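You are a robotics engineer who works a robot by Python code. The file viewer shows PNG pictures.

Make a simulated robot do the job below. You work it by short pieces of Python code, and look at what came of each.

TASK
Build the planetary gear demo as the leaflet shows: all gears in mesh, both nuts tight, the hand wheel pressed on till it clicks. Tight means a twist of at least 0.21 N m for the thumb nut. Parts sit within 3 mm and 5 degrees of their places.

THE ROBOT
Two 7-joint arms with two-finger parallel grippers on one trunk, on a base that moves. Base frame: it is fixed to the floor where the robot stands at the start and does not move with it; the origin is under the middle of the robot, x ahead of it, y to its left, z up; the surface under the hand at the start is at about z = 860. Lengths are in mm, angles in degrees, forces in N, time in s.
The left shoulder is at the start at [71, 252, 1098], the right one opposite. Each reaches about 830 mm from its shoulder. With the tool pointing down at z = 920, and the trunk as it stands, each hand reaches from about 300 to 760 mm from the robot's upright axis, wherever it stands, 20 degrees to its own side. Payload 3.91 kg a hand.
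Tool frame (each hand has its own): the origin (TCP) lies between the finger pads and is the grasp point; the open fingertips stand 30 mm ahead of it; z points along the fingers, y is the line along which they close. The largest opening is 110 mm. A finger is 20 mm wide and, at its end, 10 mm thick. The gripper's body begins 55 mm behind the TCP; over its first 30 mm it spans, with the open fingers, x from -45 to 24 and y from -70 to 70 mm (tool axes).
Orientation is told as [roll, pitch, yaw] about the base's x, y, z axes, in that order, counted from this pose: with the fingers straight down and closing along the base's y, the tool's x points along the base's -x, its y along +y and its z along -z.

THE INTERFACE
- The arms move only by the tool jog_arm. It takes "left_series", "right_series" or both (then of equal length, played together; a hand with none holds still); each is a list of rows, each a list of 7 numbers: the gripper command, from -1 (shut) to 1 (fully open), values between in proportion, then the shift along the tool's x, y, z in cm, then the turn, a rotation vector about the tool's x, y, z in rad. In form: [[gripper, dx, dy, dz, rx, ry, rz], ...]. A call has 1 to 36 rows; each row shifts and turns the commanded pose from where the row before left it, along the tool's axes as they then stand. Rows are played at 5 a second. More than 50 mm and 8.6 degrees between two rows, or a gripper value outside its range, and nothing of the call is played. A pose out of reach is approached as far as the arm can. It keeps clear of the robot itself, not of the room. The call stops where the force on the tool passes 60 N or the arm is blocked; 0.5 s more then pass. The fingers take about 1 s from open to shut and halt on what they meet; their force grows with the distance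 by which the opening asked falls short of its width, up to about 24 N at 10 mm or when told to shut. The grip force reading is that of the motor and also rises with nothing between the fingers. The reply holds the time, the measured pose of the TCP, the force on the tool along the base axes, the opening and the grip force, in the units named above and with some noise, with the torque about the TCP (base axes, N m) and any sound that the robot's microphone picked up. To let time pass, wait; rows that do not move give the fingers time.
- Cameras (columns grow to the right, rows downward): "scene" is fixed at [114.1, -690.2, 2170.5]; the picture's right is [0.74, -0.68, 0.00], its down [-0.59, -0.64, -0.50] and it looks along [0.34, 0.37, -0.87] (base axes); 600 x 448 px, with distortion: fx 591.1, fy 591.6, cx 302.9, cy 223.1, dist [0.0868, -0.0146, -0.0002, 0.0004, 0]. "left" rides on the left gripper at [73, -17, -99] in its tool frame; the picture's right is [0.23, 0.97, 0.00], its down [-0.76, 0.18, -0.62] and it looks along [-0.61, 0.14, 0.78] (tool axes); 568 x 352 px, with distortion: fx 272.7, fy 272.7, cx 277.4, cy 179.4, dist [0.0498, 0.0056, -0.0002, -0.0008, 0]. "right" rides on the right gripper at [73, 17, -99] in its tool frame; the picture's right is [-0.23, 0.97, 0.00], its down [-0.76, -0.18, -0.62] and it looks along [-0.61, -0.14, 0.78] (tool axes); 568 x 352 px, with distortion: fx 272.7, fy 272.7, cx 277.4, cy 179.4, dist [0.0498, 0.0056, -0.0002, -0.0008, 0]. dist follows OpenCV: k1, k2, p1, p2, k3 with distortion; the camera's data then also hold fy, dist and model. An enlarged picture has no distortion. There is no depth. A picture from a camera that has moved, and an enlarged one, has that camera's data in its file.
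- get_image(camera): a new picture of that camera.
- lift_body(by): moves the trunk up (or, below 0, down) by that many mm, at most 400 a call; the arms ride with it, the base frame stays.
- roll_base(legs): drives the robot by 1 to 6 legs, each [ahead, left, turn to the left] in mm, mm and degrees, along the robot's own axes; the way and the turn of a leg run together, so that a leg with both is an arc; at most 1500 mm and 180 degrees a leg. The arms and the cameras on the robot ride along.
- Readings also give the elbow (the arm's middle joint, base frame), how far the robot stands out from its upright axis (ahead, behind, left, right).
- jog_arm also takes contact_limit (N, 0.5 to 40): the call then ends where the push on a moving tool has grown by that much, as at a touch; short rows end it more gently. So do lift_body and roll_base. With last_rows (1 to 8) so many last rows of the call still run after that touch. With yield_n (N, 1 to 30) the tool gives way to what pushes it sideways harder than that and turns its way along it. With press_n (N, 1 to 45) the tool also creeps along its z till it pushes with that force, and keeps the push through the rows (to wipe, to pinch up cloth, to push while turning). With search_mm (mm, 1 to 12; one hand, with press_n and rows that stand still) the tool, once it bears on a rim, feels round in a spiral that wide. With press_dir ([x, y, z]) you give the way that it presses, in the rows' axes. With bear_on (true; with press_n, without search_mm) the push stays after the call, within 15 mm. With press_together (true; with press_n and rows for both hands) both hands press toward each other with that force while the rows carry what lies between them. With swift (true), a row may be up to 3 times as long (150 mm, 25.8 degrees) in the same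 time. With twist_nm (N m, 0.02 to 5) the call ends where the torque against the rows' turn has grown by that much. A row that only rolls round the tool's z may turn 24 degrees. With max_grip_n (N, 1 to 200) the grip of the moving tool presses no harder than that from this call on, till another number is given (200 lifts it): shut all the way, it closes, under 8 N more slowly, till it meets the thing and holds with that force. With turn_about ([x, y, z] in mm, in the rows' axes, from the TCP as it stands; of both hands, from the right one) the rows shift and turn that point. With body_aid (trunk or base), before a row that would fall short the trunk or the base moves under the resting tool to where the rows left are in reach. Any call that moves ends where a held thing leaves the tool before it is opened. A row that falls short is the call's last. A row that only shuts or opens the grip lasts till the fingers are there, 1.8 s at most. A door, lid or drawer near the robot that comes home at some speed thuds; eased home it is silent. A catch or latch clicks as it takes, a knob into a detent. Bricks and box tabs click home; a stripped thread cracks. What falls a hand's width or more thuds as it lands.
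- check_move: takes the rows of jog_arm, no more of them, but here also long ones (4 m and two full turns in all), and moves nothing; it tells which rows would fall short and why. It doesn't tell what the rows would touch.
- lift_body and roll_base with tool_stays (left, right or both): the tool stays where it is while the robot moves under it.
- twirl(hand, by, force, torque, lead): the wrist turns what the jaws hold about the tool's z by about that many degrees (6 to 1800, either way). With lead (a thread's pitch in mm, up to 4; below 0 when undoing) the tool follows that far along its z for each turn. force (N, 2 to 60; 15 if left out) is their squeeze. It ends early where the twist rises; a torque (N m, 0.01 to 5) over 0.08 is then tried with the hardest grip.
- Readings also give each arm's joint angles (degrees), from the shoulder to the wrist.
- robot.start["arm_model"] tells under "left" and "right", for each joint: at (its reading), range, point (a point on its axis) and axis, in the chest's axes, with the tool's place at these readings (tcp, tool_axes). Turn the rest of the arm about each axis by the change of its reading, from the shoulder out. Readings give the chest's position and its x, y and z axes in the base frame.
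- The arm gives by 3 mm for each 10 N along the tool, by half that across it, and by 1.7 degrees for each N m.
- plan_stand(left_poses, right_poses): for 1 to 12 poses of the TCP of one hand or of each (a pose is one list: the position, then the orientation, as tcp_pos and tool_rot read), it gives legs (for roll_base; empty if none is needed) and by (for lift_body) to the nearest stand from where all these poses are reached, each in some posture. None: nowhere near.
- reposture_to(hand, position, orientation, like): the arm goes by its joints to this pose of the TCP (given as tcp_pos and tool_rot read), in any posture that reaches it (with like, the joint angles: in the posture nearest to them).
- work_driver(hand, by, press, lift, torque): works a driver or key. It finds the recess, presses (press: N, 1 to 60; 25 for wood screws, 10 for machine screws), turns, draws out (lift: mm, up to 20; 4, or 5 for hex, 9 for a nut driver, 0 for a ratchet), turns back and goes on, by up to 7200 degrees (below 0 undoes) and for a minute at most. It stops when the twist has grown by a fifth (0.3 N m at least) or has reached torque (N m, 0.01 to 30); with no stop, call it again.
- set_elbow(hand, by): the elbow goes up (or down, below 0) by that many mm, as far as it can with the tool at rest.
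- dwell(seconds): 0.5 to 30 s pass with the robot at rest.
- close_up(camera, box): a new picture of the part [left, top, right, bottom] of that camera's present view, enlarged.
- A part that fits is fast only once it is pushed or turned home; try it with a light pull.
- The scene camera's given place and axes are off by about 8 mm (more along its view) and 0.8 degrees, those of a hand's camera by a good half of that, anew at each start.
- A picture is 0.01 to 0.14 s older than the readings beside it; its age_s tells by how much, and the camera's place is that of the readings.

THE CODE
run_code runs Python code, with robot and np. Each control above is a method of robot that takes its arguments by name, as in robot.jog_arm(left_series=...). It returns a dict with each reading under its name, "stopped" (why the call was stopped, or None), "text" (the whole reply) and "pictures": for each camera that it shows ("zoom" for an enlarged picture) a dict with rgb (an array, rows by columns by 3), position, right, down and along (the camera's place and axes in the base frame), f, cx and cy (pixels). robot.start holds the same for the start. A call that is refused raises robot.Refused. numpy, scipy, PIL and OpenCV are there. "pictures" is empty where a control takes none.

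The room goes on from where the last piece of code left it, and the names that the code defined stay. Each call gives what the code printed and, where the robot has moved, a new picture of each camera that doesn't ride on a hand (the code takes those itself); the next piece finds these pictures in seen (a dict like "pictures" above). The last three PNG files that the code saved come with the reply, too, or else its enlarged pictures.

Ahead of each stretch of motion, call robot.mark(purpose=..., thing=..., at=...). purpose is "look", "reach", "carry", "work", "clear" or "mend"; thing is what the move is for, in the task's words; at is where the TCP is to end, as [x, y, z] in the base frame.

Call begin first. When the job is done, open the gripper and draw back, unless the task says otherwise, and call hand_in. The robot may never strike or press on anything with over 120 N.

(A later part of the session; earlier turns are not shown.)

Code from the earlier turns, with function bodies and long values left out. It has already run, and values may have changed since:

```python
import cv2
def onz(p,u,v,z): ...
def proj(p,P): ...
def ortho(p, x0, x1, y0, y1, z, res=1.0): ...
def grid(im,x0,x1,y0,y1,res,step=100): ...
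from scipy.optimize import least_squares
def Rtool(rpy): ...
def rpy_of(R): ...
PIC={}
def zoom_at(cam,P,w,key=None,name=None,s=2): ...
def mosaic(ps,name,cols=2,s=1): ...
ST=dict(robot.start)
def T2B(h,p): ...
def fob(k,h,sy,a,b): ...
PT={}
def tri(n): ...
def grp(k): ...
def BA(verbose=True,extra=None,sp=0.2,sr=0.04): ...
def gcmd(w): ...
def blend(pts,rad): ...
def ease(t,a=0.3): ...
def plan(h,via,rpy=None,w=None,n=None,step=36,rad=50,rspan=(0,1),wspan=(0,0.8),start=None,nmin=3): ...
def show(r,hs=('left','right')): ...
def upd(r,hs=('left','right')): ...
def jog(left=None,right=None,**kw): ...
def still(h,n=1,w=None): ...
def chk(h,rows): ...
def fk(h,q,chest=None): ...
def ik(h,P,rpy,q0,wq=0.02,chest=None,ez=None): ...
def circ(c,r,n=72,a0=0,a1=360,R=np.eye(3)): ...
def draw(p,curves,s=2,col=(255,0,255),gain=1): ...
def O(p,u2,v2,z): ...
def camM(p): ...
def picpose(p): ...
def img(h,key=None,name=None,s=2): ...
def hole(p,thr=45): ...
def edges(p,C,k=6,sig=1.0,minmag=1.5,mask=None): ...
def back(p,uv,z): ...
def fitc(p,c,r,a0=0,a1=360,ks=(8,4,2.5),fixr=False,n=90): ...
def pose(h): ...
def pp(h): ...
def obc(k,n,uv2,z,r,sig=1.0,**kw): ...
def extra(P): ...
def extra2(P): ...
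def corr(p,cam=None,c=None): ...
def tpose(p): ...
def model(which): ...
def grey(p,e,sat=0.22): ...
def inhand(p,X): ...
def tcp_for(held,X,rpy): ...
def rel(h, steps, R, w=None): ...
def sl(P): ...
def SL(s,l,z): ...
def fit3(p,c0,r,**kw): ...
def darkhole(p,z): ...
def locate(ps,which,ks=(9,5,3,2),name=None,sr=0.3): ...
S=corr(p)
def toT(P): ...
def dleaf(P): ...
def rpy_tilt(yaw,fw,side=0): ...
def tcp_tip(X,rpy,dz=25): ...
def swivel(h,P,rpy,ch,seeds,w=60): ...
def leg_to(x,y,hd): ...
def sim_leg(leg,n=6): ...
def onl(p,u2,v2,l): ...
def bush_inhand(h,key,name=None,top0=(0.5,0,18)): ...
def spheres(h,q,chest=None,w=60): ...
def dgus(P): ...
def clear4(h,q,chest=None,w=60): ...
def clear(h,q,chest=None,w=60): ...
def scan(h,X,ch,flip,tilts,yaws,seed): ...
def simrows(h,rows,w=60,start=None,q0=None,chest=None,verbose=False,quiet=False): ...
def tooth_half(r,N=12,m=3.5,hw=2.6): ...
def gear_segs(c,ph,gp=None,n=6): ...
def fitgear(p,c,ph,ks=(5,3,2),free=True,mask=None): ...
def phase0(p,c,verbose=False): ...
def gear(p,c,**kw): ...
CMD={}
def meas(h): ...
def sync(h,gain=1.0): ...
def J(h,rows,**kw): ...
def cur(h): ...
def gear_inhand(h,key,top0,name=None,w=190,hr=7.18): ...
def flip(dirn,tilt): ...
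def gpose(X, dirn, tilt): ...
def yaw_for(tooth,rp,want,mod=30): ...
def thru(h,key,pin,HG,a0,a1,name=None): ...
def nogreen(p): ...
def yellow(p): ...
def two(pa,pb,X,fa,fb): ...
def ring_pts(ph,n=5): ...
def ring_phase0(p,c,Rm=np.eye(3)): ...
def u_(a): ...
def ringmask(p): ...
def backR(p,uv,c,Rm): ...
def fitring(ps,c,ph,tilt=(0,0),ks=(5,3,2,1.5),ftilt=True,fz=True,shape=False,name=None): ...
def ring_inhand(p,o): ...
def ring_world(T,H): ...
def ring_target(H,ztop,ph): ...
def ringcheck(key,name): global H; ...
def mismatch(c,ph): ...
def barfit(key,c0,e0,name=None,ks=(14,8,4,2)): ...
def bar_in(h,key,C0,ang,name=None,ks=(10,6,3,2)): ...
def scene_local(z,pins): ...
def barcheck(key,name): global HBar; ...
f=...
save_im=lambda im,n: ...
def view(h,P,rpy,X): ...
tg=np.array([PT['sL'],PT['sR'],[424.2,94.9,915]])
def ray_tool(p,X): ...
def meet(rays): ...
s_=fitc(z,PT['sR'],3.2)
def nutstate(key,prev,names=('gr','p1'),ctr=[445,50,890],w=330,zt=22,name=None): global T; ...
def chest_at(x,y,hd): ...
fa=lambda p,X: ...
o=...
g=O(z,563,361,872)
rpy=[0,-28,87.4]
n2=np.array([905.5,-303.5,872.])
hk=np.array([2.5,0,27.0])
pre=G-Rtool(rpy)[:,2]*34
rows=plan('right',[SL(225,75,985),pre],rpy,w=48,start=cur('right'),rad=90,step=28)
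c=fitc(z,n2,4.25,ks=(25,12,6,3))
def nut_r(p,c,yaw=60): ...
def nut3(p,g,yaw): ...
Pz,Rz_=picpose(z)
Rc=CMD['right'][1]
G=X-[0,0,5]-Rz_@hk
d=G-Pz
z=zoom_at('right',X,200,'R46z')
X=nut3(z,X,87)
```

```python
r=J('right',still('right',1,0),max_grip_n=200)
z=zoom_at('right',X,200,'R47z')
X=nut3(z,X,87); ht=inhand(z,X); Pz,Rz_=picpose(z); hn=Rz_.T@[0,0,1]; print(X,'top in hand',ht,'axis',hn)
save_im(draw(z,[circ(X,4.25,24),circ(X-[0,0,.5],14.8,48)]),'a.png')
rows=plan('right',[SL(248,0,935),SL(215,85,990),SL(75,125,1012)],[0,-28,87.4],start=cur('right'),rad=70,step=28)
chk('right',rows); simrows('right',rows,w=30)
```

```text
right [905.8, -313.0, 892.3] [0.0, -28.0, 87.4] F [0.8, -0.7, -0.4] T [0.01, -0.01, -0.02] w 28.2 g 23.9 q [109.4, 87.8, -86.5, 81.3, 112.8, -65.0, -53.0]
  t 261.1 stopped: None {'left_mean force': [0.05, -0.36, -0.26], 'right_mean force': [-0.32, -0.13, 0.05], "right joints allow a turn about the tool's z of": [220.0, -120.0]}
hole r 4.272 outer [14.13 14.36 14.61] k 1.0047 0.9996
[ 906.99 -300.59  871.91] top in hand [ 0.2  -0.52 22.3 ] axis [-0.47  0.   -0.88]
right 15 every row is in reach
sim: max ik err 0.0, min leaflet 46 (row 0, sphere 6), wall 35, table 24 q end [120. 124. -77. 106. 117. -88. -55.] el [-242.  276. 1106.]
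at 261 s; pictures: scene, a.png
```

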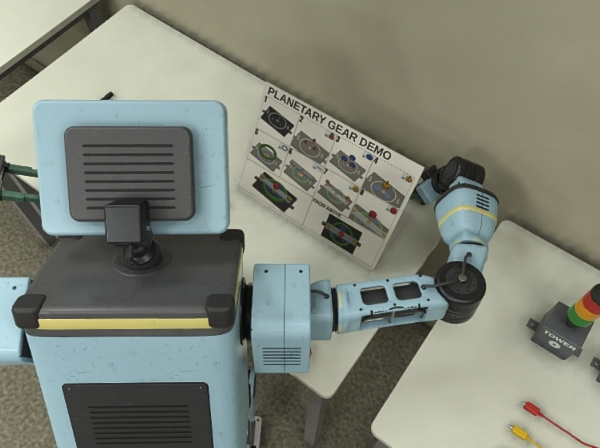

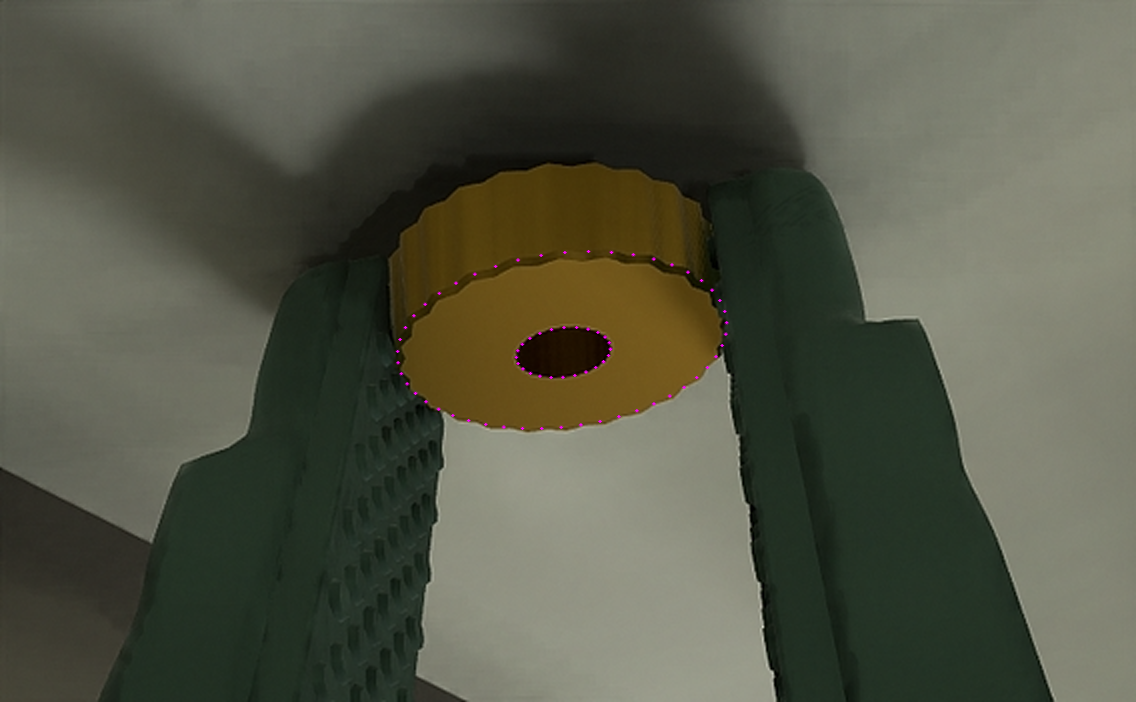

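```python
robot.mark(purpose='carry',thing='thumb nut',at=[405.7,178.0,934.0])
r=J('right',rows)
P,R=pose('right'); z=zoom_at('right',P+R@ht,200,'R48z','a.png'); X=nut3(z,P+R@ht,87); print(inhand(z,X))
qa=np.array(ST['right_joint angles']); ql=ST['left_joint angles']
for st in [(0,12,0),(0,0,8),(10,-20,12),(10,-10,15)]:
    ch=chest_at(*st); P0,R0,_=fk('right',qa,ch); Pl,Rl,_=fk('left',ql,ch)
    print(st,'left',Pl.round(),view('left',Pl,rpy_of(Rl),tg).round().tolist())
    for yw in (90,120):
        rpy=[0,-28,yw]; g=tcp_for(ht,PT['sL']+np.array([0,0,45]),rpy)
        rw=plan('right',[[440,-330,1010],[420,100,990],g],rpy,start=(P0,R0),rad=150,n=30)
        simrows('right',rw,w=30,start=(P0,R0),q0=qa,chest=ch)
        q,e,el=ik('right',PT['sL']+np.array([0,0,25]),[0,0,yw],simrows.q,chest=ch); print('   vertical',q.round(),round(e,1),el.round())
```

```text
right [760.9, -487.6, 1011.6] [0.0, -28.0, 87.5] F [-0.6, 0.3, 0.0] T [0.04, -0.02, 0.01] w 28.2 g 24.2 q [124.4, 123.4, -78.2, 106.7, 115.2, -89.7, -53.7]
  t 264.4 stopped: None {"right joints allow a turn about the tool's z of": [260.0, -120.0]}
hole r 4.286 outer [14.16 14.39 14.65] k 1.0025 0.9962
[ 0.2  -0.55 22.3 ]
(0, 12, 0) left [422. 357. 991.] [[570.0, 184.0], [534.0, 3.0], [551.0, 72.0]]
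sim: max ik err 0.0, min leaflet 162 (row 21, sphere 32), wall 417, table 104 q end [126.   2. -89.  97.  93. -62.   6.] el [-218. -211. 1137.]
   vertical [129. -16. -96.  75. 101. -84.   0.] 0.0 [ 379. -118. 1149.]
sim: max ik err 0.0, min leaflet 151 (row 22, sphere 20), wall 389, table 104 q end [121.  -2. -85.  84. 107. -72. -36.] el [-214. -230. 1113.]
   vertical [129. -16. -96.  75. 101. -84. -30.] 0.0 [ 379. -118. 1149.]
(0, 0, 8) left [370. 400. 991.] [[537.0, 124.0], [546.0, -26.0], [543.0, 29.0]]
sim: max ik err 0.0, min leaflet 163 (row 21, sphere 32), wall 417, table 104 q end [122.   9. -85. 103.  87. -67.  13.] el [-183. -206. 1117.]
   vertical [125.  -8. -92.  82.  96. -88.   7.] 0.0 [ 416. -120. 1132.]
sim: max ik err 0.0, min leaflet 151 (row 22, sphere 20), wall 387, table 104 q end [122.   7. -85.  91. 105. -70. -29.] el [-181. -218. 1115.]
   vertical [129.  -8. -96.  82. 101. -84. -23.] 0.0 [ 413. -119. 1153.]
(10, -20, 12) left [351. 405. 991.] [[534.0, 114.0], [560.0, -27.0], [551.0, 25.0]]
sim: max ik err 0.0, min leaflet 163 (row 20, sphere 32), wall 417, table 104 q end [124.  10. -87. 105.  86. -65.  18.] el [-158. -204. 1128.]
   vertical [126.  -7. -93.  83.  97. -87.  11.] 0.0 [ 436. -118. 1138.]
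sim: max ik err 0.0, min leaflet 151 (row 21, sphere 20), wall 380, table 104 q end [121.   9. -85.  94. 103. -70. -24.] el [-157. -213. 1112.]
   vertical [128.  -7. -95.  83.  99. -85. -19.] 0.0 [ 435. -118. 1148.]
(10, -10, 15) left [329. 432. 991.] [[534.0, 82.0], [571.0, -42.0], [557.0, 3.0]]
sim: max ik err 0.0, min leaflet 162 (row 20, sphere 32), wall 415, table 104 q end [125.  16. -89. 110.  86. -65.  21.] el [-145. -204. 1133.]
   vertical [127.  -1. -94.  89.  98. -86.  14.] 0.0 [ 454. -116. 1143.]
sim: max ik err 0.0, min leaflet 151 (row 21, sphere 20), wall 377, table 104 q end [121.  15. -84.  99. 102. -69. -22.] el [-143. -210. 1111.]
   vertical [128.  -1. -95.  89.  99. -85. -16.] 0.0 [ 453. -116. 1148.]
at 264 s; pictures: scene, a.png
```

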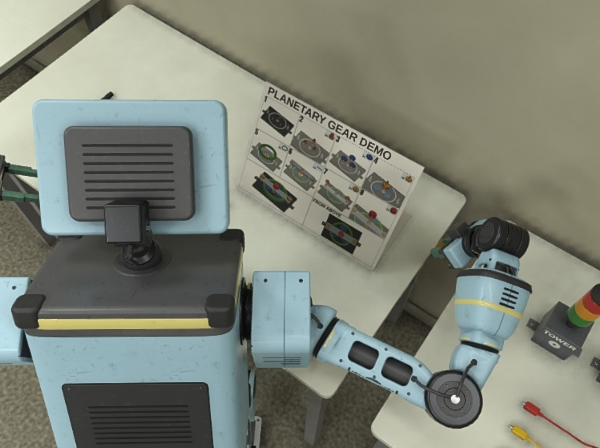

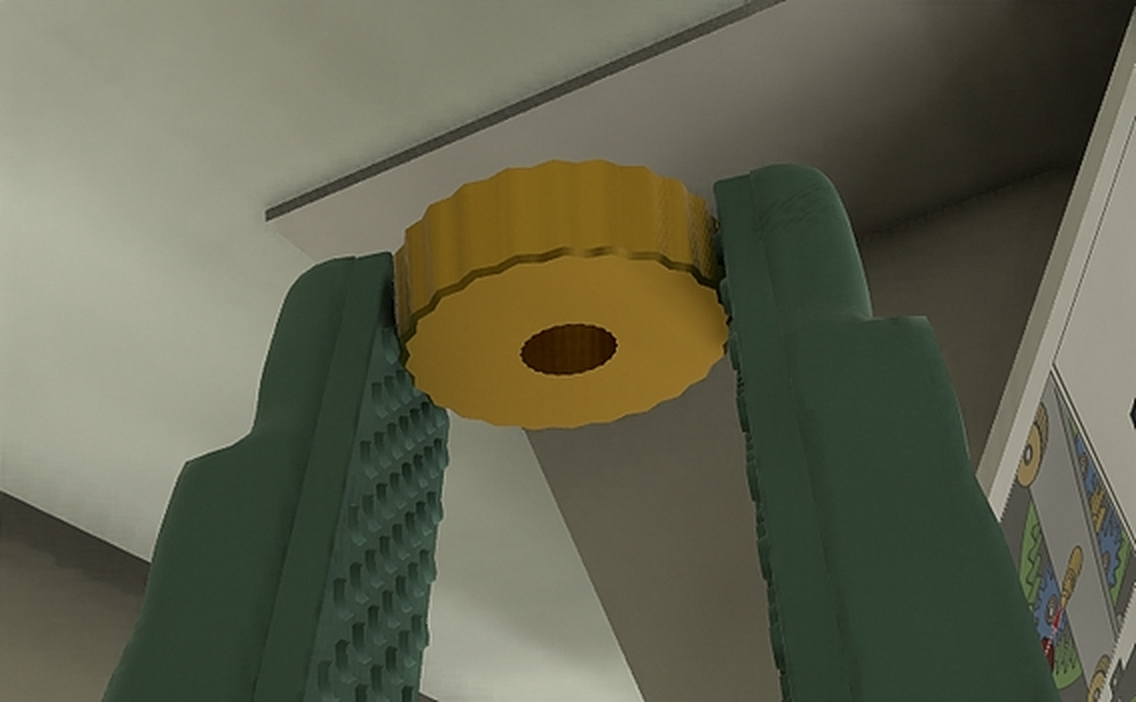

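```python
leg=leg_to(0,5,6); print(leg); sim_leg(leg,4)
r=robot.roll_base(legs=[leg]); upd(r); print(r['robot x, y, heading']); sync('right'); sync('left')
rpy=[0,-28,105]; g=tcp_for(ht,PT['sL']+np.array([0,0,13+22]),rpy); print(g)
rows=plan('right',[[440,-330,1010],[425,90,1000],g],rpy,start=cur('right'),rad=150,rspan=(0,0.9))
chk('right',rows); simrows('right',rows,w=30)
p=img('left','L44','l.png'); zoom_at('left',PT['sL']+np.array([0,0,8]),96,'L44_sL','a.png'); zoom_at('left',[415,140,900],200,'L44_plate','b.png')
```

```text
[-9.728643380751187, 312.5873037364711, -41.3]
0.00 axis [[-479. -223.    0.]] (array([[-330., -747.,  991.]]), array([465.,  32., 632., 103.])) (array([[  75.,  125., 1012.]]), array([110.,  35., 212., 142.]))
0.25 axis [[-520. -289.    0.]] (array([[-280., -779.,  991.]]), array([454.,  32., 578., 103.])) (array([[ -37.,  152., 1012.]]), array([172.,  32., 330., 142.]))
0.50 axis [[-548. -362.    0.]] (array([[-224., -801.,  991.]]), array([439.,  32., 521., 103.])) (array([[-152.,  159., 1012.]]), array([243.,  32., 452., 142.]))
0.75 axis [[-563. -439.    0.]] (array([[-166., -812.,  991.]]), array([420.,  32., 452., 103.])) (array([[-267.,  145., 1012.]]), array([319.,  32., 573., 142.]))
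1.00 axis [[-564. -517.    0.]] (array([[-106., -813.,  991.]]), array([396.,  32., 378., 103.])) (array([[-377.,  110., 1012.]]), array([399.,  32., 689., 142.]))
left [385.6, 386.7, 993.0] [-0.5, 73.7, 96.4] F [0.8, -0.5, -0.3] T [0.0, 0.0, -0.01] w 55.7 g 0.1 q [133.4, 86.4, -114.2, 102.5, 164.7, -71.1, 84.3]
right [319.9, -573.4, 1011.7] [0.0, -28.0, 46.2] F [-0.1, -0.5, 0.1] T [0.03, -0.03, 0.01] w 28.2 g 23.5 q [124.4, 123.4, -78.3, 106.6, 115.2, -89.7, -53.7]
  t 267.8 stopped: None 
[1.0, -2.6, 6.1]
[407.82 178.38 964.15]
right 31 every row is in reach
sim: max ik err 0.0, min leaflet 156 (row 23, sphere 20), wall 409, table 94 q end [122.   7. -88.  96.  97. -65. -10.] el [-191. -207. 1117.]
at 268 s; pictures: scene, l.png, a.png, b.png
```

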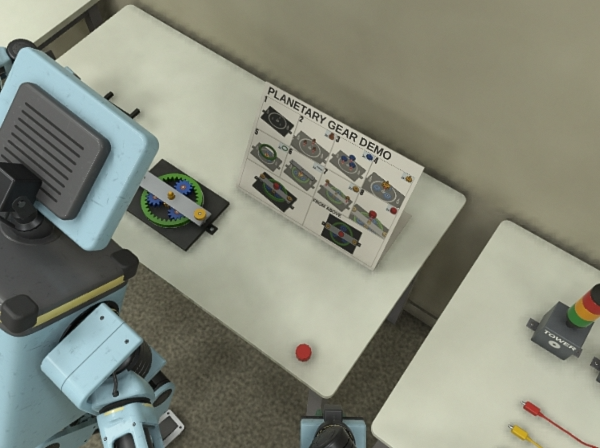

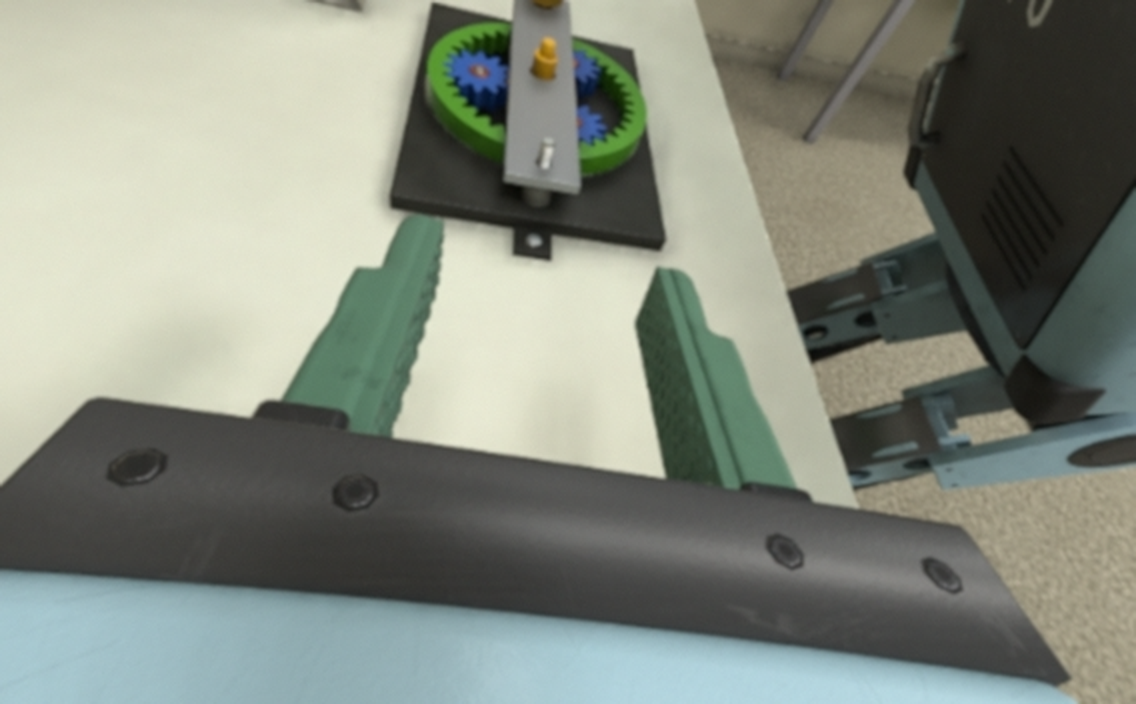

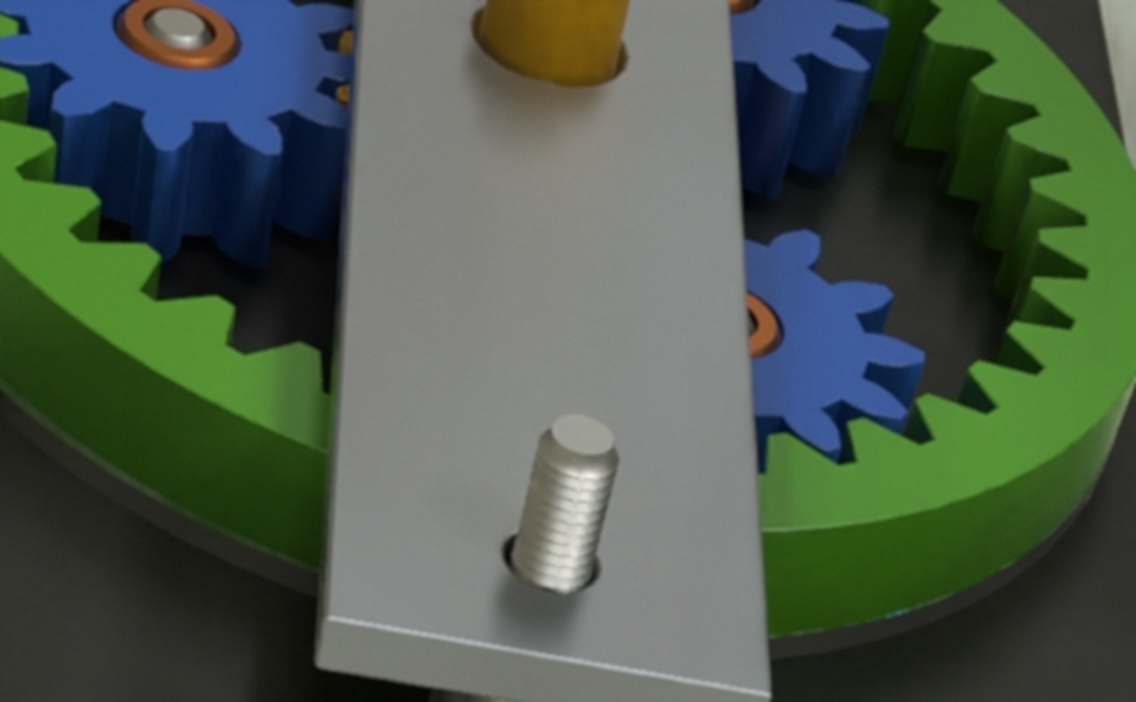

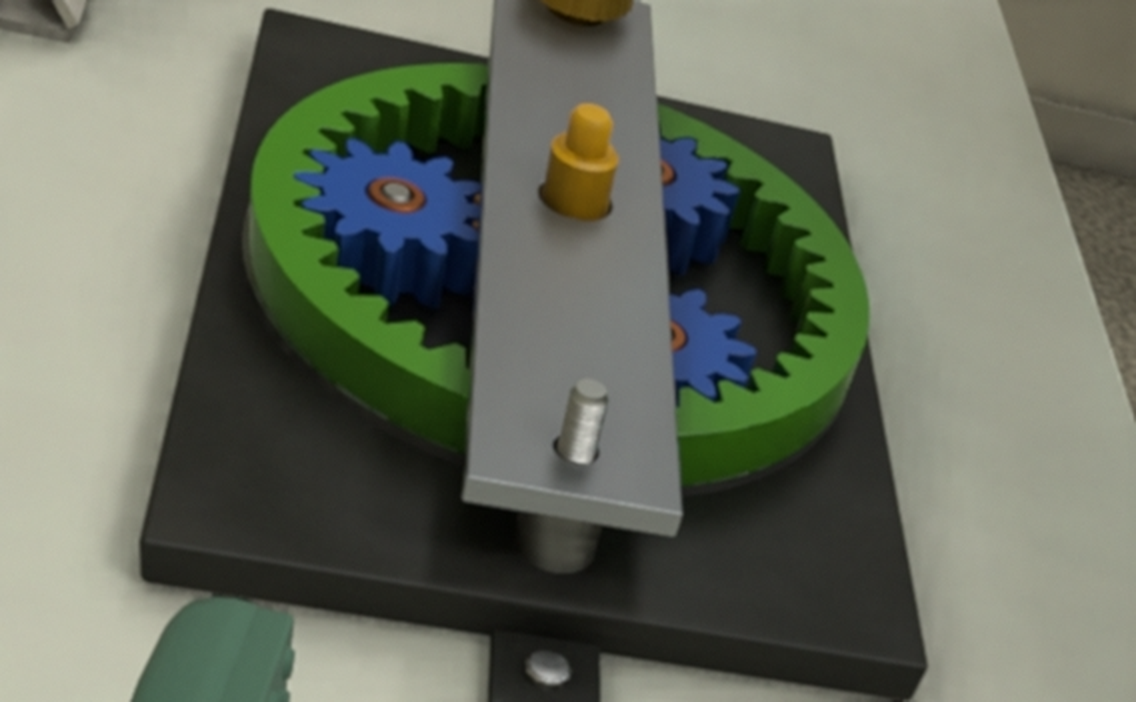

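```python
r=J('right',rows)
P,R=pose('right')
p=img('right','R49','r.png'); z=zoom_at('right',PT['sL']+np.array([0,0,15]),200,'R49z','a.png')
zl=zoom_at('left',PT['sL']+np.array([0,0,18]),96,'L45_sL','b.png'); zoom_at('left',[415,140,900],200,'L45_plate')
```

```text
right [406.7, 175.5, 962.4] [-0.3, -27.8, 104.7] F [-0.9, -0.7, -1.3] T [0.0, 0.01, -0.01] w 28.2 g 24.7 q [121.0, 6.6, -86.7, 96.7, 95.8, -65.6, -9.2]
  t 274.2 stopped: None {"right joints allow a turn about the tool's z of": [220.0, -160.0]}
at 274 s; pictures: scene, r.png, a.png, b.png
```

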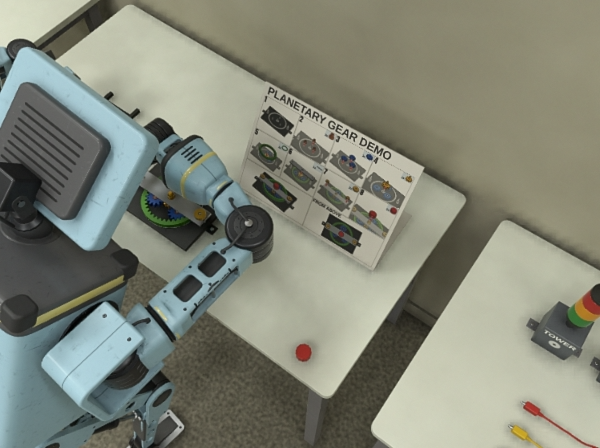

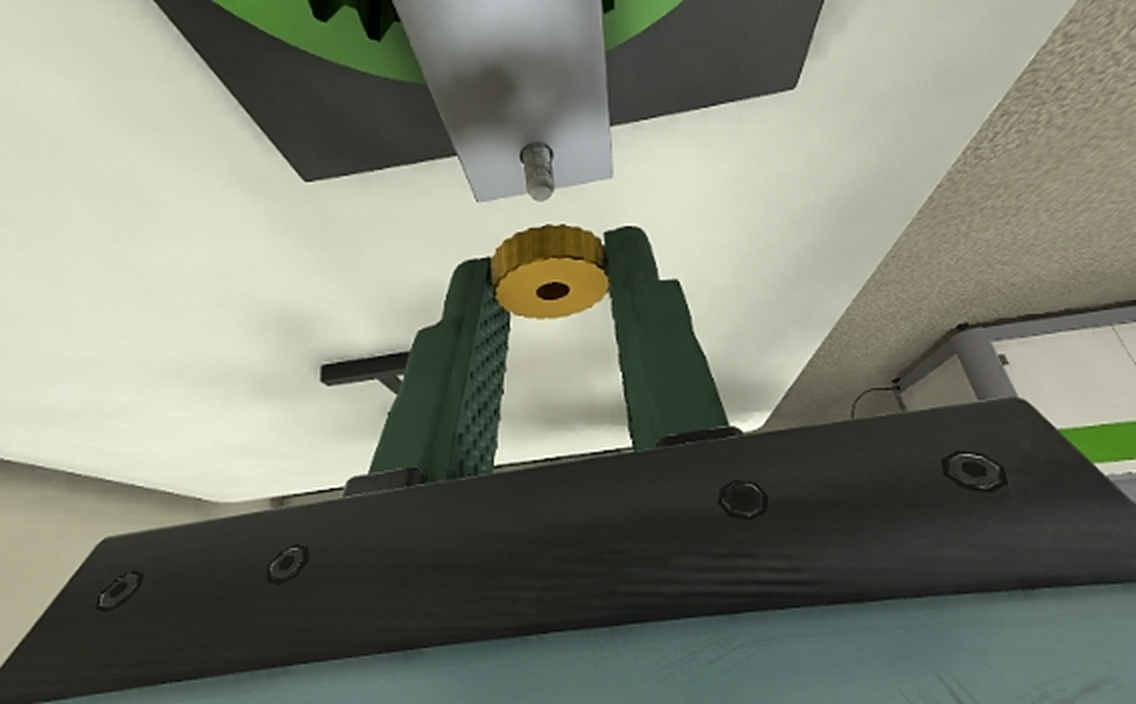

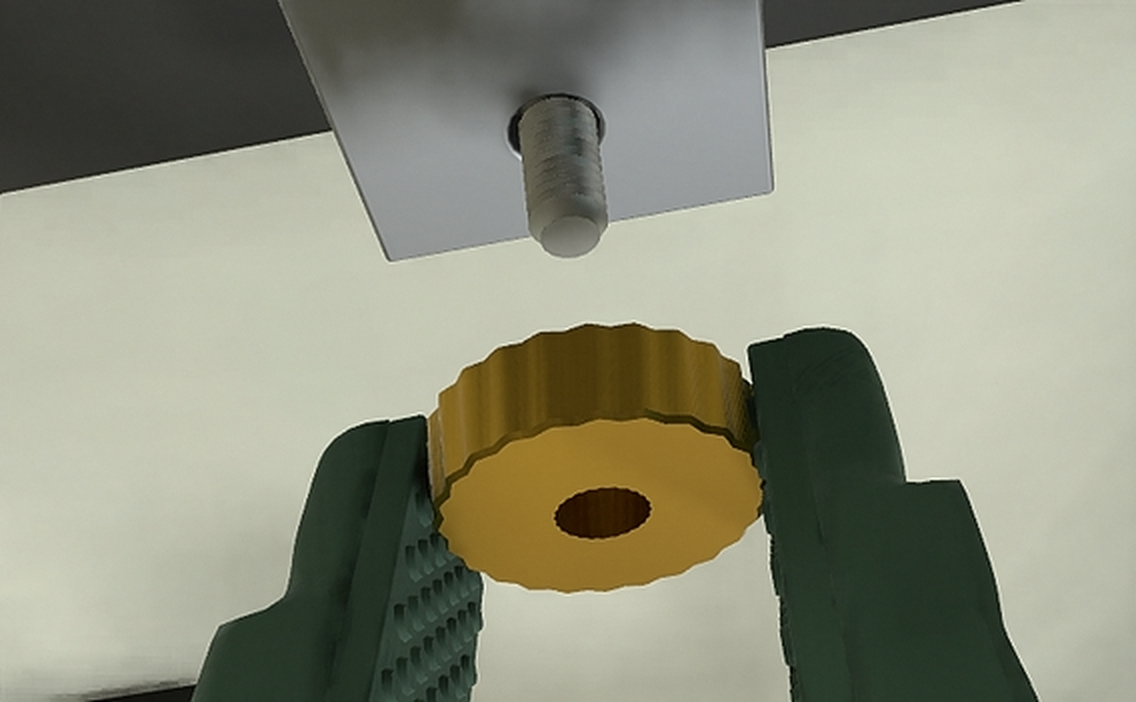

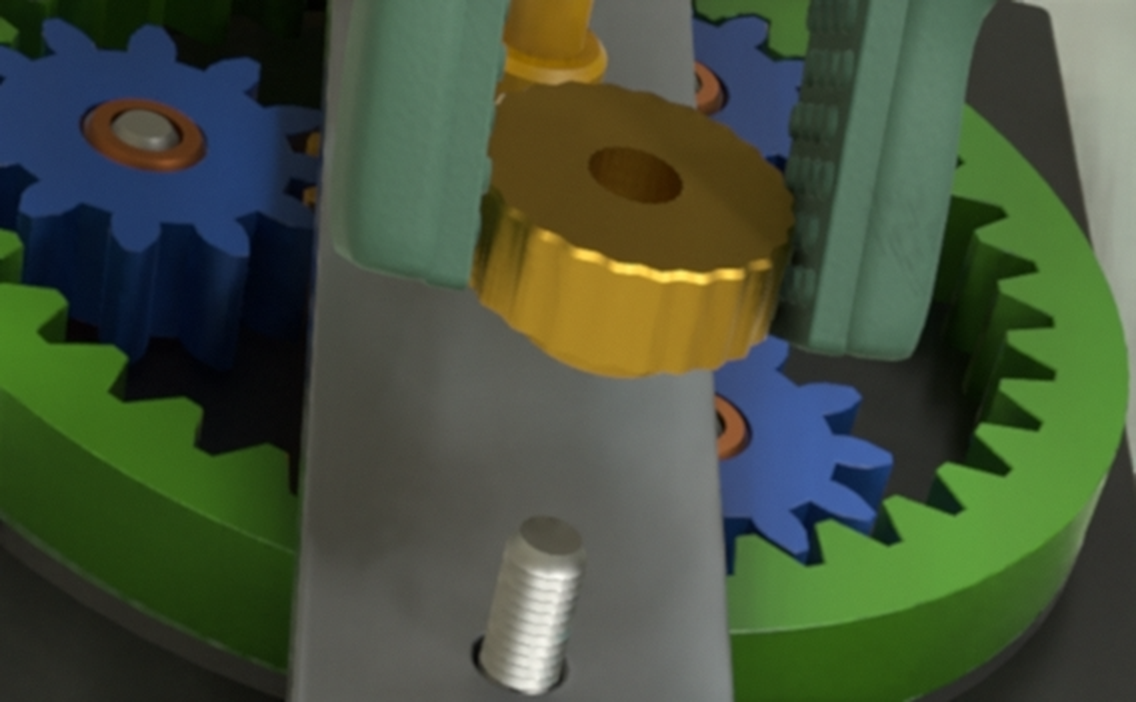

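```python
zr,zl=PIC['R49z'],PIC['L45_sL']
def ray(p,X): o=corr(p)['position']; return o,(X-o)/np.linalg.norm(X-o)
Tl=locate([PIC['L45_plate'],zl],['gr','p1','sL'],ks=(12,8,5,3,2))
sr_=fitc(zr,O(zr,570,236,909.4),3.0,ks=(4,3,2)); sl_=fitc(zl,O(zl,551,537,909.4),3.0,ks=(4,3,2))
nr_=fitc(zr,O(zr,603,513,943),4.25,ks=(4,3,2)); nl_=fitc(zl,O(zl,635,175,943),4.25,ks=(4,3,2))
print(sr_,sl_,nr_,nl_,sep='\n')
S=meet([ray(zr,sr_[0]),ray(zl,sl_[0])]); N=meet([ray(zr,nr_[0]),ray(zl,nl_[0])]); print(S,N,N-S,inhand(zr,N))
# with the right camera shifted so that its stud ray passes through the model stud, and the nut at its known place in the hand
o,d=ray(zr,sr_[0]); ol,dl=ray(zl,nl_[0]); Pz,Rz_=picpose(zr); Nr=Pz+Rz_@ht
S0=sl_[0]
f=lambda x: np.concatenate([np.cross(S0-(o+x),d),np.cross(Nr+x-ol,dl)])
s_=least_squares(f,np.zeros(3)); print('shift',s_.x,s_.fun,'nut-stud',Nr+s_.x-S0)
mosaic([draw(zr,[circ(sr_[0],sr_[1],24),circ(nr_[0],nr_[1],24),circ(nr_[0]-[0,0,.5],14.8,48)]),draw(zl,[circ(sl_[0],sl_[1],24),circ(nl_[0],nl_[1],24),circ(nl_[0]-[0,0,.5],14.8,48)])],'m.png',1)
```

```text
gr:274/0.09 p1:36/0.21 sL:15/0.76 gr:125/0.06 p1:20/0.23 sL:5/0.33 
 d [-0.43 -1.3  -4.68 -0.27 -0.2  -0.11] true pose [385.62 389.62 993.56] [-0.21 73.37 96.77]
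Traceback (most recent call last):
  File "code114", line 5, in <module>
    sr_=fitc(zr,O(zr,570,236,909.4),3.0,ks=(4,3,2)); sl_=fitc(zl,O(zl,551,537,909.4),3.0,ks=(4,3,2))
                ~^^^^^^^^^^^^^^^^^^
  File "code15", line 13, in O
    def O(p,u2,v2,z): return onz(corr(p),(u2-.5)/2,(v2-.5)/2,z)
                             ~~~^^^^^^^^^^^^^^^^^^^^^^^^^^^^^^^
  File "code4", line 9, in onz
    o,d=ray(p,u,v); return o+d*(z-o[2])/d[2]
        ~~~^^^^^^^
TypeError: ray() takes 2 positional arguments but 3 were given
at 274 s; pictures: none, as the robot has not moved
```

```python
import linecache,ast
src=''.join(linecache.getlines('code4')); 
for nd in ast.parse(src).body:
    if isinstance(nd,ast.FunctionDef) and nd.name=='ray':
        s0=ast.get_source_segment(src,nd); print(s0); exec(s0,globals())
# any other helper that I may have overwritten?
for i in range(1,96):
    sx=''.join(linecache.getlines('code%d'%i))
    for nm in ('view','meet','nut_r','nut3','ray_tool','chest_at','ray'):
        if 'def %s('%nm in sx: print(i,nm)
def rayX(p,X): o=corr(p)['position']; return o,(X-o)/np.linalg.norm(X-o)
sr_=fitc(zr,O(zr,570,236,909.4),3.0,ks=(4,3,2)); sl_=fitc(zl,O(zl,551,537,909.4),3.0,ks=(4,3,2))
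nr_=fitc(zr,O(zr,603,513,943),4.25,ks=(4,3,2)); nl_=fitc(zl,O(zl,635,175,943),4.25,ks=(4,3,2))
print(sr_,sl_,nr_,nl_,sep='\n')
S_=meet([rayX(zr,sr_[0]),rayX(zl,sl_[0])]); N_=meet([rayX(zr,nr_[0]),rayX(zl,nl_[0])]); print(S_,N_,N_-S_,inhand(zr,N_))
o,d=rayX(zr,sr_[0]); ol,dl=rayX(zl,nl_[0]); Pz,Rz_=picpose(zr); Nr=Pz+Rz_@ht
S0_=sl_[0]
s_=least_squares(lambda x: np.concatenate([np.cross(S0_-(o+x),d),np.cross(Nr+x-ol,dl)]),np.zeros(3)); print('shift',s_.x,s_.fun,'nut-stud',Nr+s_.x-S0_)
mosaic([draw(zr,[circ(sr_[0],sr_[1],24),circ(nr_[0],nr_[1],24),circ(nr_[0]-[0,0,.5],14.8,48)]),draw(zl,[circ(sl_[0],sl_[1],24),circ(nl_[0],nl_[1],24),circ(nl_[0]-[0,0,.5],14.8,48)])],'m.png',1)
```

```text
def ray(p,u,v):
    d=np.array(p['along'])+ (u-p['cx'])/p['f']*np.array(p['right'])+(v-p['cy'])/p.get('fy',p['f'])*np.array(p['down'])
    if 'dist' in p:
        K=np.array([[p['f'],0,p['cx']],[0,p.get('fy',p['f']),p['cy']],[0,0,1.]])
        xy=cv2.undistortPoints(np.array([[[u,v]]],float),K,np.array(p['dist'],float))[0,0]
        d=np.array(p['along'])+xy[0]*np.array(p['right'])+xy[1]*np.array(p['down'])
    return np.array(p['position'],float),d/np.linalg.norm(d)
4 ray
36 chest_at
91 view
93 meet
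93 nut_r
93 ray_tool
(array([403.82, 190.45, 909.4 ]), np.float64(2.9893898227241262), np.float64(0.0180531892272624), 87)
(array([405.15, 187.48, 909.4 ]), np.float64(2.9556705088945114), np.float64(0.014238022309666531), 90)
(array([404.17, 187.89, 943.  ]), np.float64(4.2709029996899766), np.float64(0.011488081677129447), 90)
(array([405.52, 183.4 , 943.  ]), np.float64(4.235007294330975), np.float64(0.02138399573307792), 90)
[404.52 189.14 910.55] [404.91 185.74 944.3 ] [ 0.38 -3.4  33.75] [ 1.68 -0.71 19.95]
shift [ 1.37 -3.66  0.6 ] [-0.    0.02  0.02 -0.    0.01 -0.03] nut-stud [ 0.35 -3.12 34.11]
at 274 s; pictures: m.png
```

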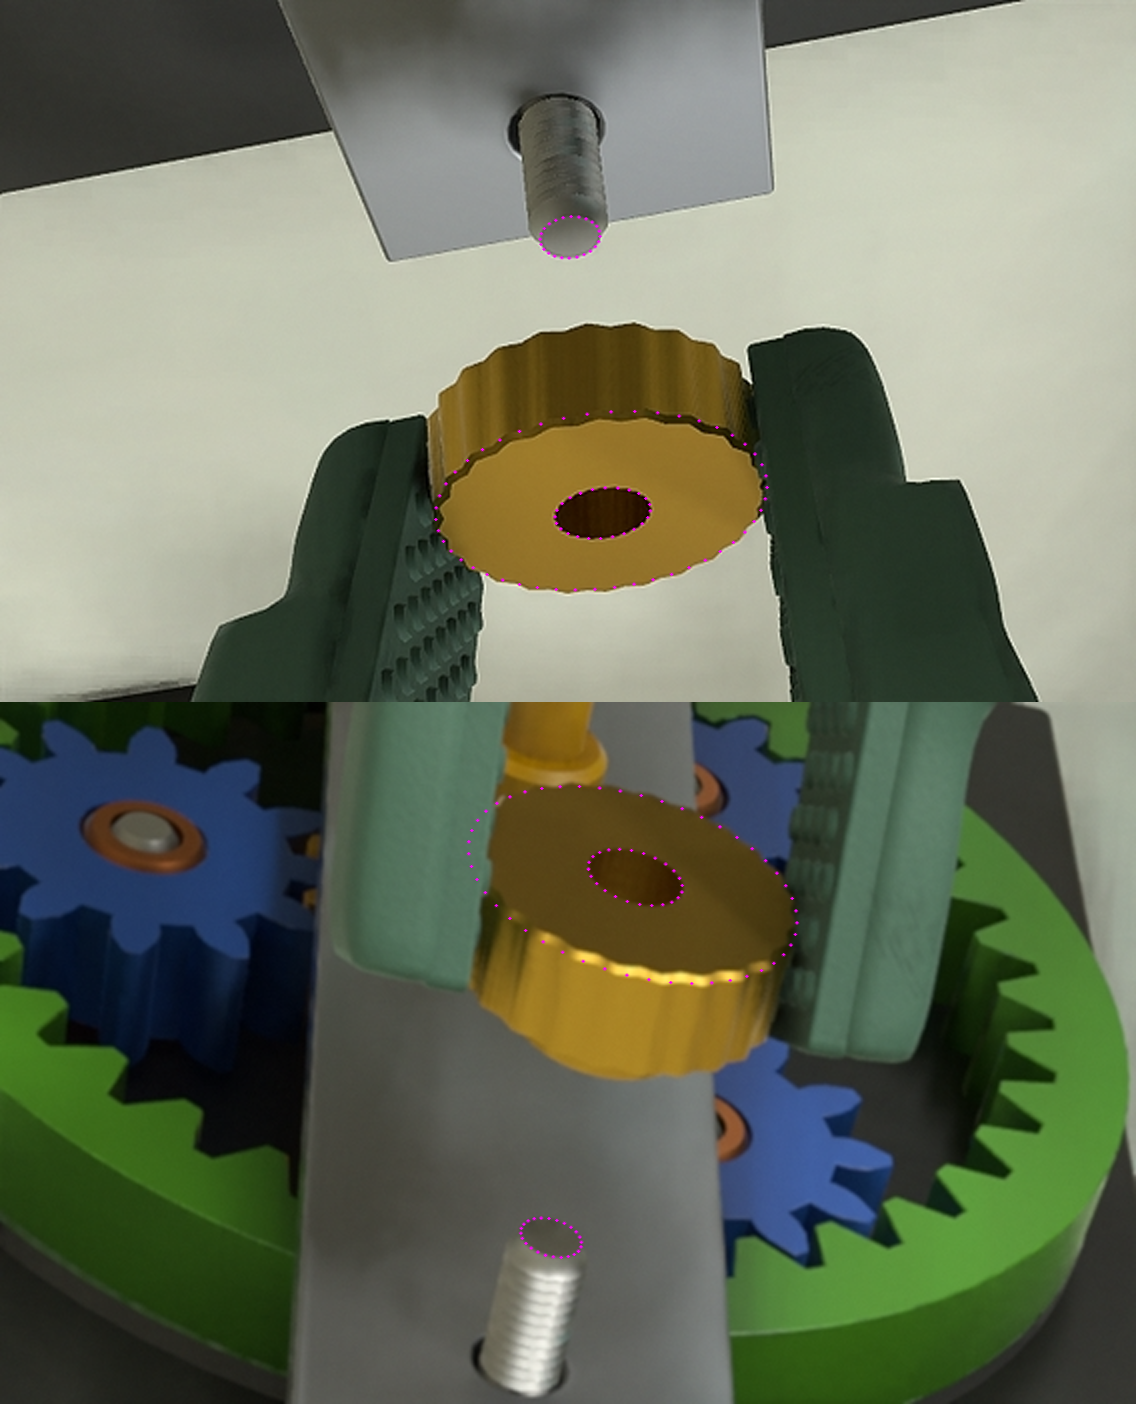

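```python
S0_=S_.copy()
zb_=S0_[2]-13.3
hr0=fitc(zr,[S0_[0],S0_[1],zb_],5,a0=105+95,a1=105+265,ks=(6,4,2),fixr=True); hl0=fitc(zl,[S0_[0],S0_[1],zb_],5,a0=10,a1=190,ks=(6,4,2),fixr=True)
print(hr0,hl0)
d=np.array([-0.36,3.25,-18])
r=J('right',rel('right',[d*np.array(f) for f in ([.35,.35,.25],[.45,.45,.45],[.2,.2,.3])],CMD['right'][1]))
zr2=zoom_at('right',PT['sL']+np.array([0,0,0]),200,'R50z','a.png')
zl2=zoom_at('left',PT['sL']+np.array([0,0,12]),96,'L46_sL','b.png'); zoom_at('left',[415,140,900],200,'L46_plate')
```

```text
(array([404.09, 188.61, 897.25]), 5, np.float64(0.028317611317592917), 66) (array([405.19, 189.8 , 897.25]), 5, np.float64(0.15708984598755737), 69)
right [406.6, 179.3, 944.7] [-0.3, -27.8, 104.7] F [-0.7, 0.6, -0.1] T [0.0, 0.01, 0.0] w 28.2 g 24.4 q [119.2, 6.2, -88.0, 96.5, 93.9, -64.4, -9.3]
  t 275.3 stopped: None {"right joints allow a turn about the tool's z of": [180.0, -160.0]}
at 275 s; pictures: scene, a.png, b.png
```

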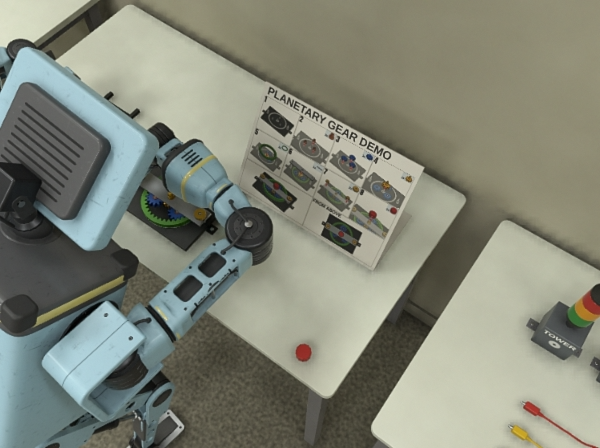

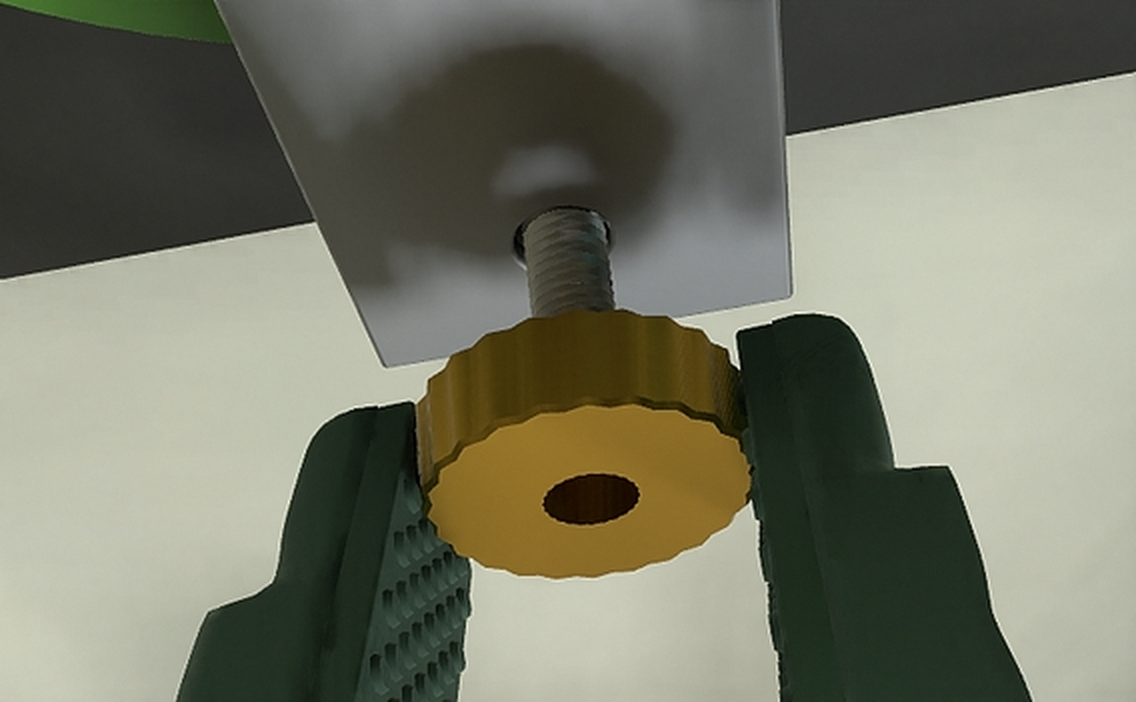

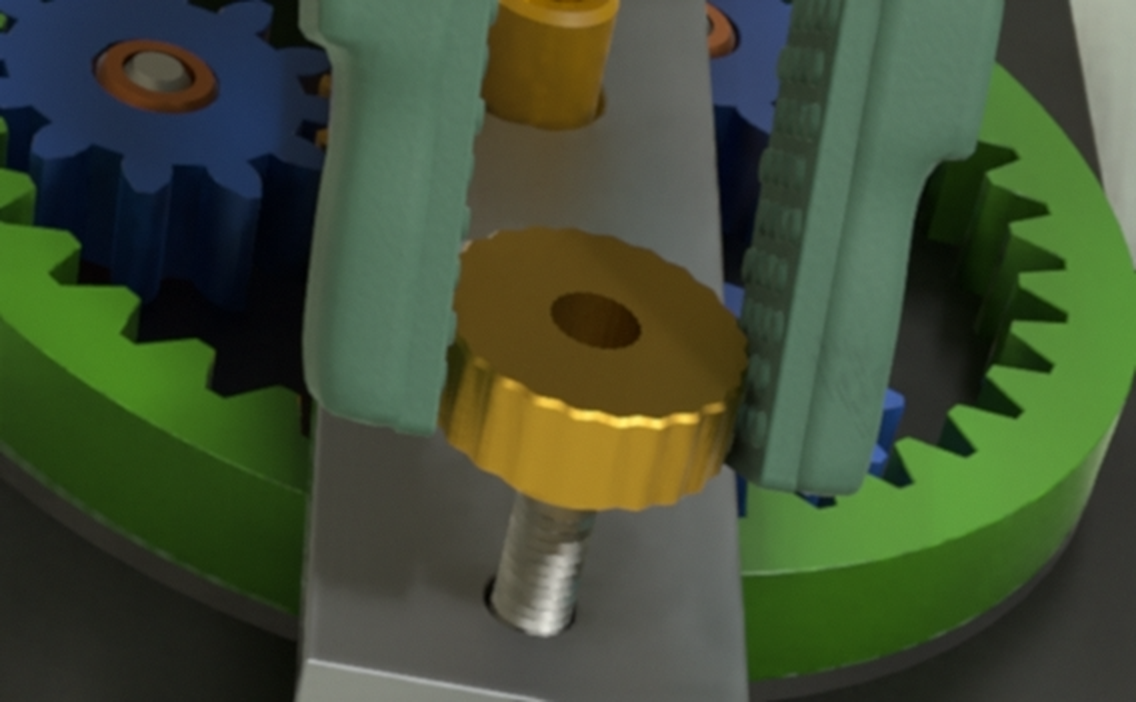

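```python
zl2['d']=zl['d'].copy()
def shifted(p,dx):
    q=dict(p); q['position']=np.array(p['position'])+dx; return q
def relnut(zr2,zl2,hrpx,hlpx,nrpx,nlpx,zn):
    hr=fitc(zr2,O(zr2,*hrpx,zb_),5,a0=105+95,a1=105+265,ks=(6,4,2),fixr=True); hl=fitc(zl2,O(zl2,*hlpx,zb_),5,a0=10,a1=190,ks=(6,4,2),fixr=True)
    nr=fitc(zr2,O(zr2,*nrpx,zn),4.25,ks=(4,3,2)); nl=fitc(zl2,O(zl2,*nlpx,zn),4.25,ks=(4,3,2))
    print(hr,hl,nr,nl,sep='\n')
    (o1,d1),(o2,d2)=rayX(zr2,nr[0]),rayX(zl2,nl[0])
    return meet([(o1+hr0[0]-hr[0],d1),(o2+hl0[0]-hl[0],d2)])-S0_
print(relnut(zr2,zl2,(563,240),(531,607),(591,499),(596,320),926))
print('corners R',O(zr,389,261,zb_),O(zr2,384,367,zb_),O(zr,773,191,zb_),O(zr2,792,296,zb_))
a=fitc(zl,O(zl,145,130,888.4),2.82,ks=(4,2)); b=fitc(zl2,O(zl2,158,71,888.4),2.82,ks=(4,2)); print('p1 L',a[0],b[0])
```

```text
(array([404.8 , 188.87, 897.25]), 5, np.float64(0.08479219560662754), 64)
(array([404.34, 190.  , 897.25]), 5, np.float64(0.06667363316671127), 58)
(array([405.38, 187.66, 926.  ]), np.float64(4.1570923222993255), np.float64(0.011718609669238766), 90)
(array([405.54, 188.06, 926.  ]), np.float64(4.188318751125555), np.float64(0.02078770065094293), 90)
[ 1.01 -1.59 15.36]
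corners R [422.34 206.9  897.25] [423.18 206.3  897.25] [380.22 198.59 897.25] [381.36 198.08 897.25]
p1 L [464.88 104.43 888.4 ] [464.95 103.17 888.4 ]
at 275 s; pictures: none, as the robot has not moved
```

```python
def edge_line(p,A,B,z,k=8,n=40):
    A,B=np.array([*A[:2],z]),np.array([*B[:2],z])
    for kk in (k,3):
        C=A+np.linspace(0,1,n)[:,None]*(B-A); X=back(p,edges(p,C,kk),z)
        t=(B-A)/np.linalg.norm(B-A); nn=np.array([-t[1],t[0],0]); off=np.median((X-A)@nn); A=A+off*nn; B=B+off*nn
    return (A+B)/2,nn
ub=(np.array(PT['sL'])-PT['sR']); ub/=np.linalg.norm(ub); vb=np.array([ub[1],-ub[0],0])
def barref(p,S,ends=((12,19),(-19,-12))):
    a=edge_line(p,S+22*vb-8*ub,S+22*vb+11*ub,zb_,14)[0]; b=edge_line(p,S-22*vb-8*ub,S-22*vb+11*ub,zb_,14)[0]
    e=[edge_line(p,S+14*ub+x0*vb,S+14*ub+x1*vb,zb_,14)[0] for x0,x1 in ends]
    return np.array([(a-S)@vb,(b-S)@vb]+[(x-S)@ub for x in e])
print('right',barref(zr,S0_),barref(zr2,S0_))
print('left',barref(zl,S0_,()),barref(zl2,S0_,((12,19),)))
for k in ('cx','cy','f'): print(k,zl[k],zl2[k])
print(zl['position'],zl2['position'],zl['along'],zl2['along'])
def grad(p):
    g=cv2.GaussianBlur(cv2.cvtColor(p['rgb'],cv2.COLOR_RGB2GRAY).astype(np.float32),(0,0),1); g=np.log(g+10); return np.hypot(cv2.Sobel(g,5,1,0),cv2.Sobel(g,5,0,1))
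def reg(pa,pb,u,v,h=20,s=8):
    ga,gb=grad(pa),grad(pb); du,dv=int(round(pb['cx']-pa['cx'])),int(round(pb['cy']-pa['cy']))
    m=cv2.matchTemplate(gb[v+dv-h-s:v+dv+h+s,u+du-h-s:u+du+h+s],ga[v-h:v+h,u-h:u+h],cv2.TM_CCOEFF_NORMED); m=cv2.resize(m,None,fx=10,fy=10,interpolation=cv2.INTER_CUBIC)
    i,j=np.unravel_index(m.argmax(),m.shape); return (j-4.5)/10-s+du,(i-4.5)/10-s+dv,m.max()
for u,v in [(260,328),(480,250),(420,300),(90,200),(72,65)]:
    e=reg(zl,zl2,u,v); print(u,v,np.round(e,2),onz(corr(zl2),u+e[0],v+e[1],892)-onz(corr(zl),u,v,892))
```

```text
right [ 21.21 -22.17  14.16  14.23] [ 21.77 -21.09  13.46  17.26]
left [ 23.18 -20.69] [ 23.3  -20.71  15.62]
cx 292.0 297.9
cy 913.2 884.1
f 1626.5 1625.2
[ 393.2  462.4 1088.9] [ 393.2  462.4 1088.7] [-0.07 -0.59 -0.8 ] [-0.07 -0.59 -0.8 ]
260 328 [  5.85 -29.05   0.84] [-0.01  0.11  0.  ]
480 250 [  5.65 -29.05   1.  ] [0.04 0.07 0.  ]
420 300 [  6.25 -29.15   1.  ] [-0.09 -0.    0.  ]
90 200 [  6.25 -29.35   1.  ] [-0.05 -0.02  0.  ]
72 65 [  6.15 -28.75   0.86] [-0.07  0.19  0.  ]
at 275 s; pictures: none, as the robot has not moved
```

```python
nr=fitc(zr2,O(zr2,591,499,926),4.25,ks=(4,3,2)); nl=fitc(zl2,O(zl2,596,320,926),4.25,ks=(4,3,2))
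(o1,d1),(o2,d2)=rayX(zr2,nr[0]),rayX(zl2,nl[0])
N_=meet([(o1-np.array([0.99,-0.55,0]),d1),(o2-np.array([0,0.08,0]),d2)]); print(N_-S0_, np.cross(N_-o2,d2), inhand(zr2,N_+[0.99,-0.55,0]))
```

```text
[ 0.45 -1.09 15.55] [ 0.09 -0.29  0.49] [ 2.45 -0.57 18.65]
at 275 s; pictures: none, as the robot has not moved
```

```python
za_=shifted(zr,s_.x); C1,C2=O(za_,389,261,896.1),O(za_,773,191,896.1); print(C1,C2,np.linalg.norm(C1-C2), O(zl2,308,660,896.1))
ra,rb=rayX(zr2,O(zr2,384,367,896)),rayX(zr2,O(zr2,792,296,896)); Pz,Rz_=picpose(zr2); Nr=Pz+Rz_@ht
s2=least_squares(lambda x: np.concatenate([np.cross(C1-(ra[0]+x),ra[1]),np.cross(C2-(rb[0]+x),rb[1]),np.cross(Nr+x-o2,d2)]),np.zeros(3)); print('shift',s2.x,s2.fun,'nut-stud',Nr+s2.x-sl_[0])
print(rpy_of(Rz_),rpy_of(picpose(zr)[1]))
```

```text
[423.79 205.29 896.1 ] [381.04 196.86 896.1 ] 43.57038822260485 [423.44 207.69 896.1 ]
shift [ 0.56 -4.31  1.28] [-0.   -0.04 -0.06  0.01  0.02  0.02 -0.01 -0.03  0.04] nut-stud [ 0.41 -0.73 15.8 ]
[ -0.24 -27.94 104.7 ] [ -0.14 -27.85 104.69]
at 275 s; pictures: none, as the robot has not moved
```

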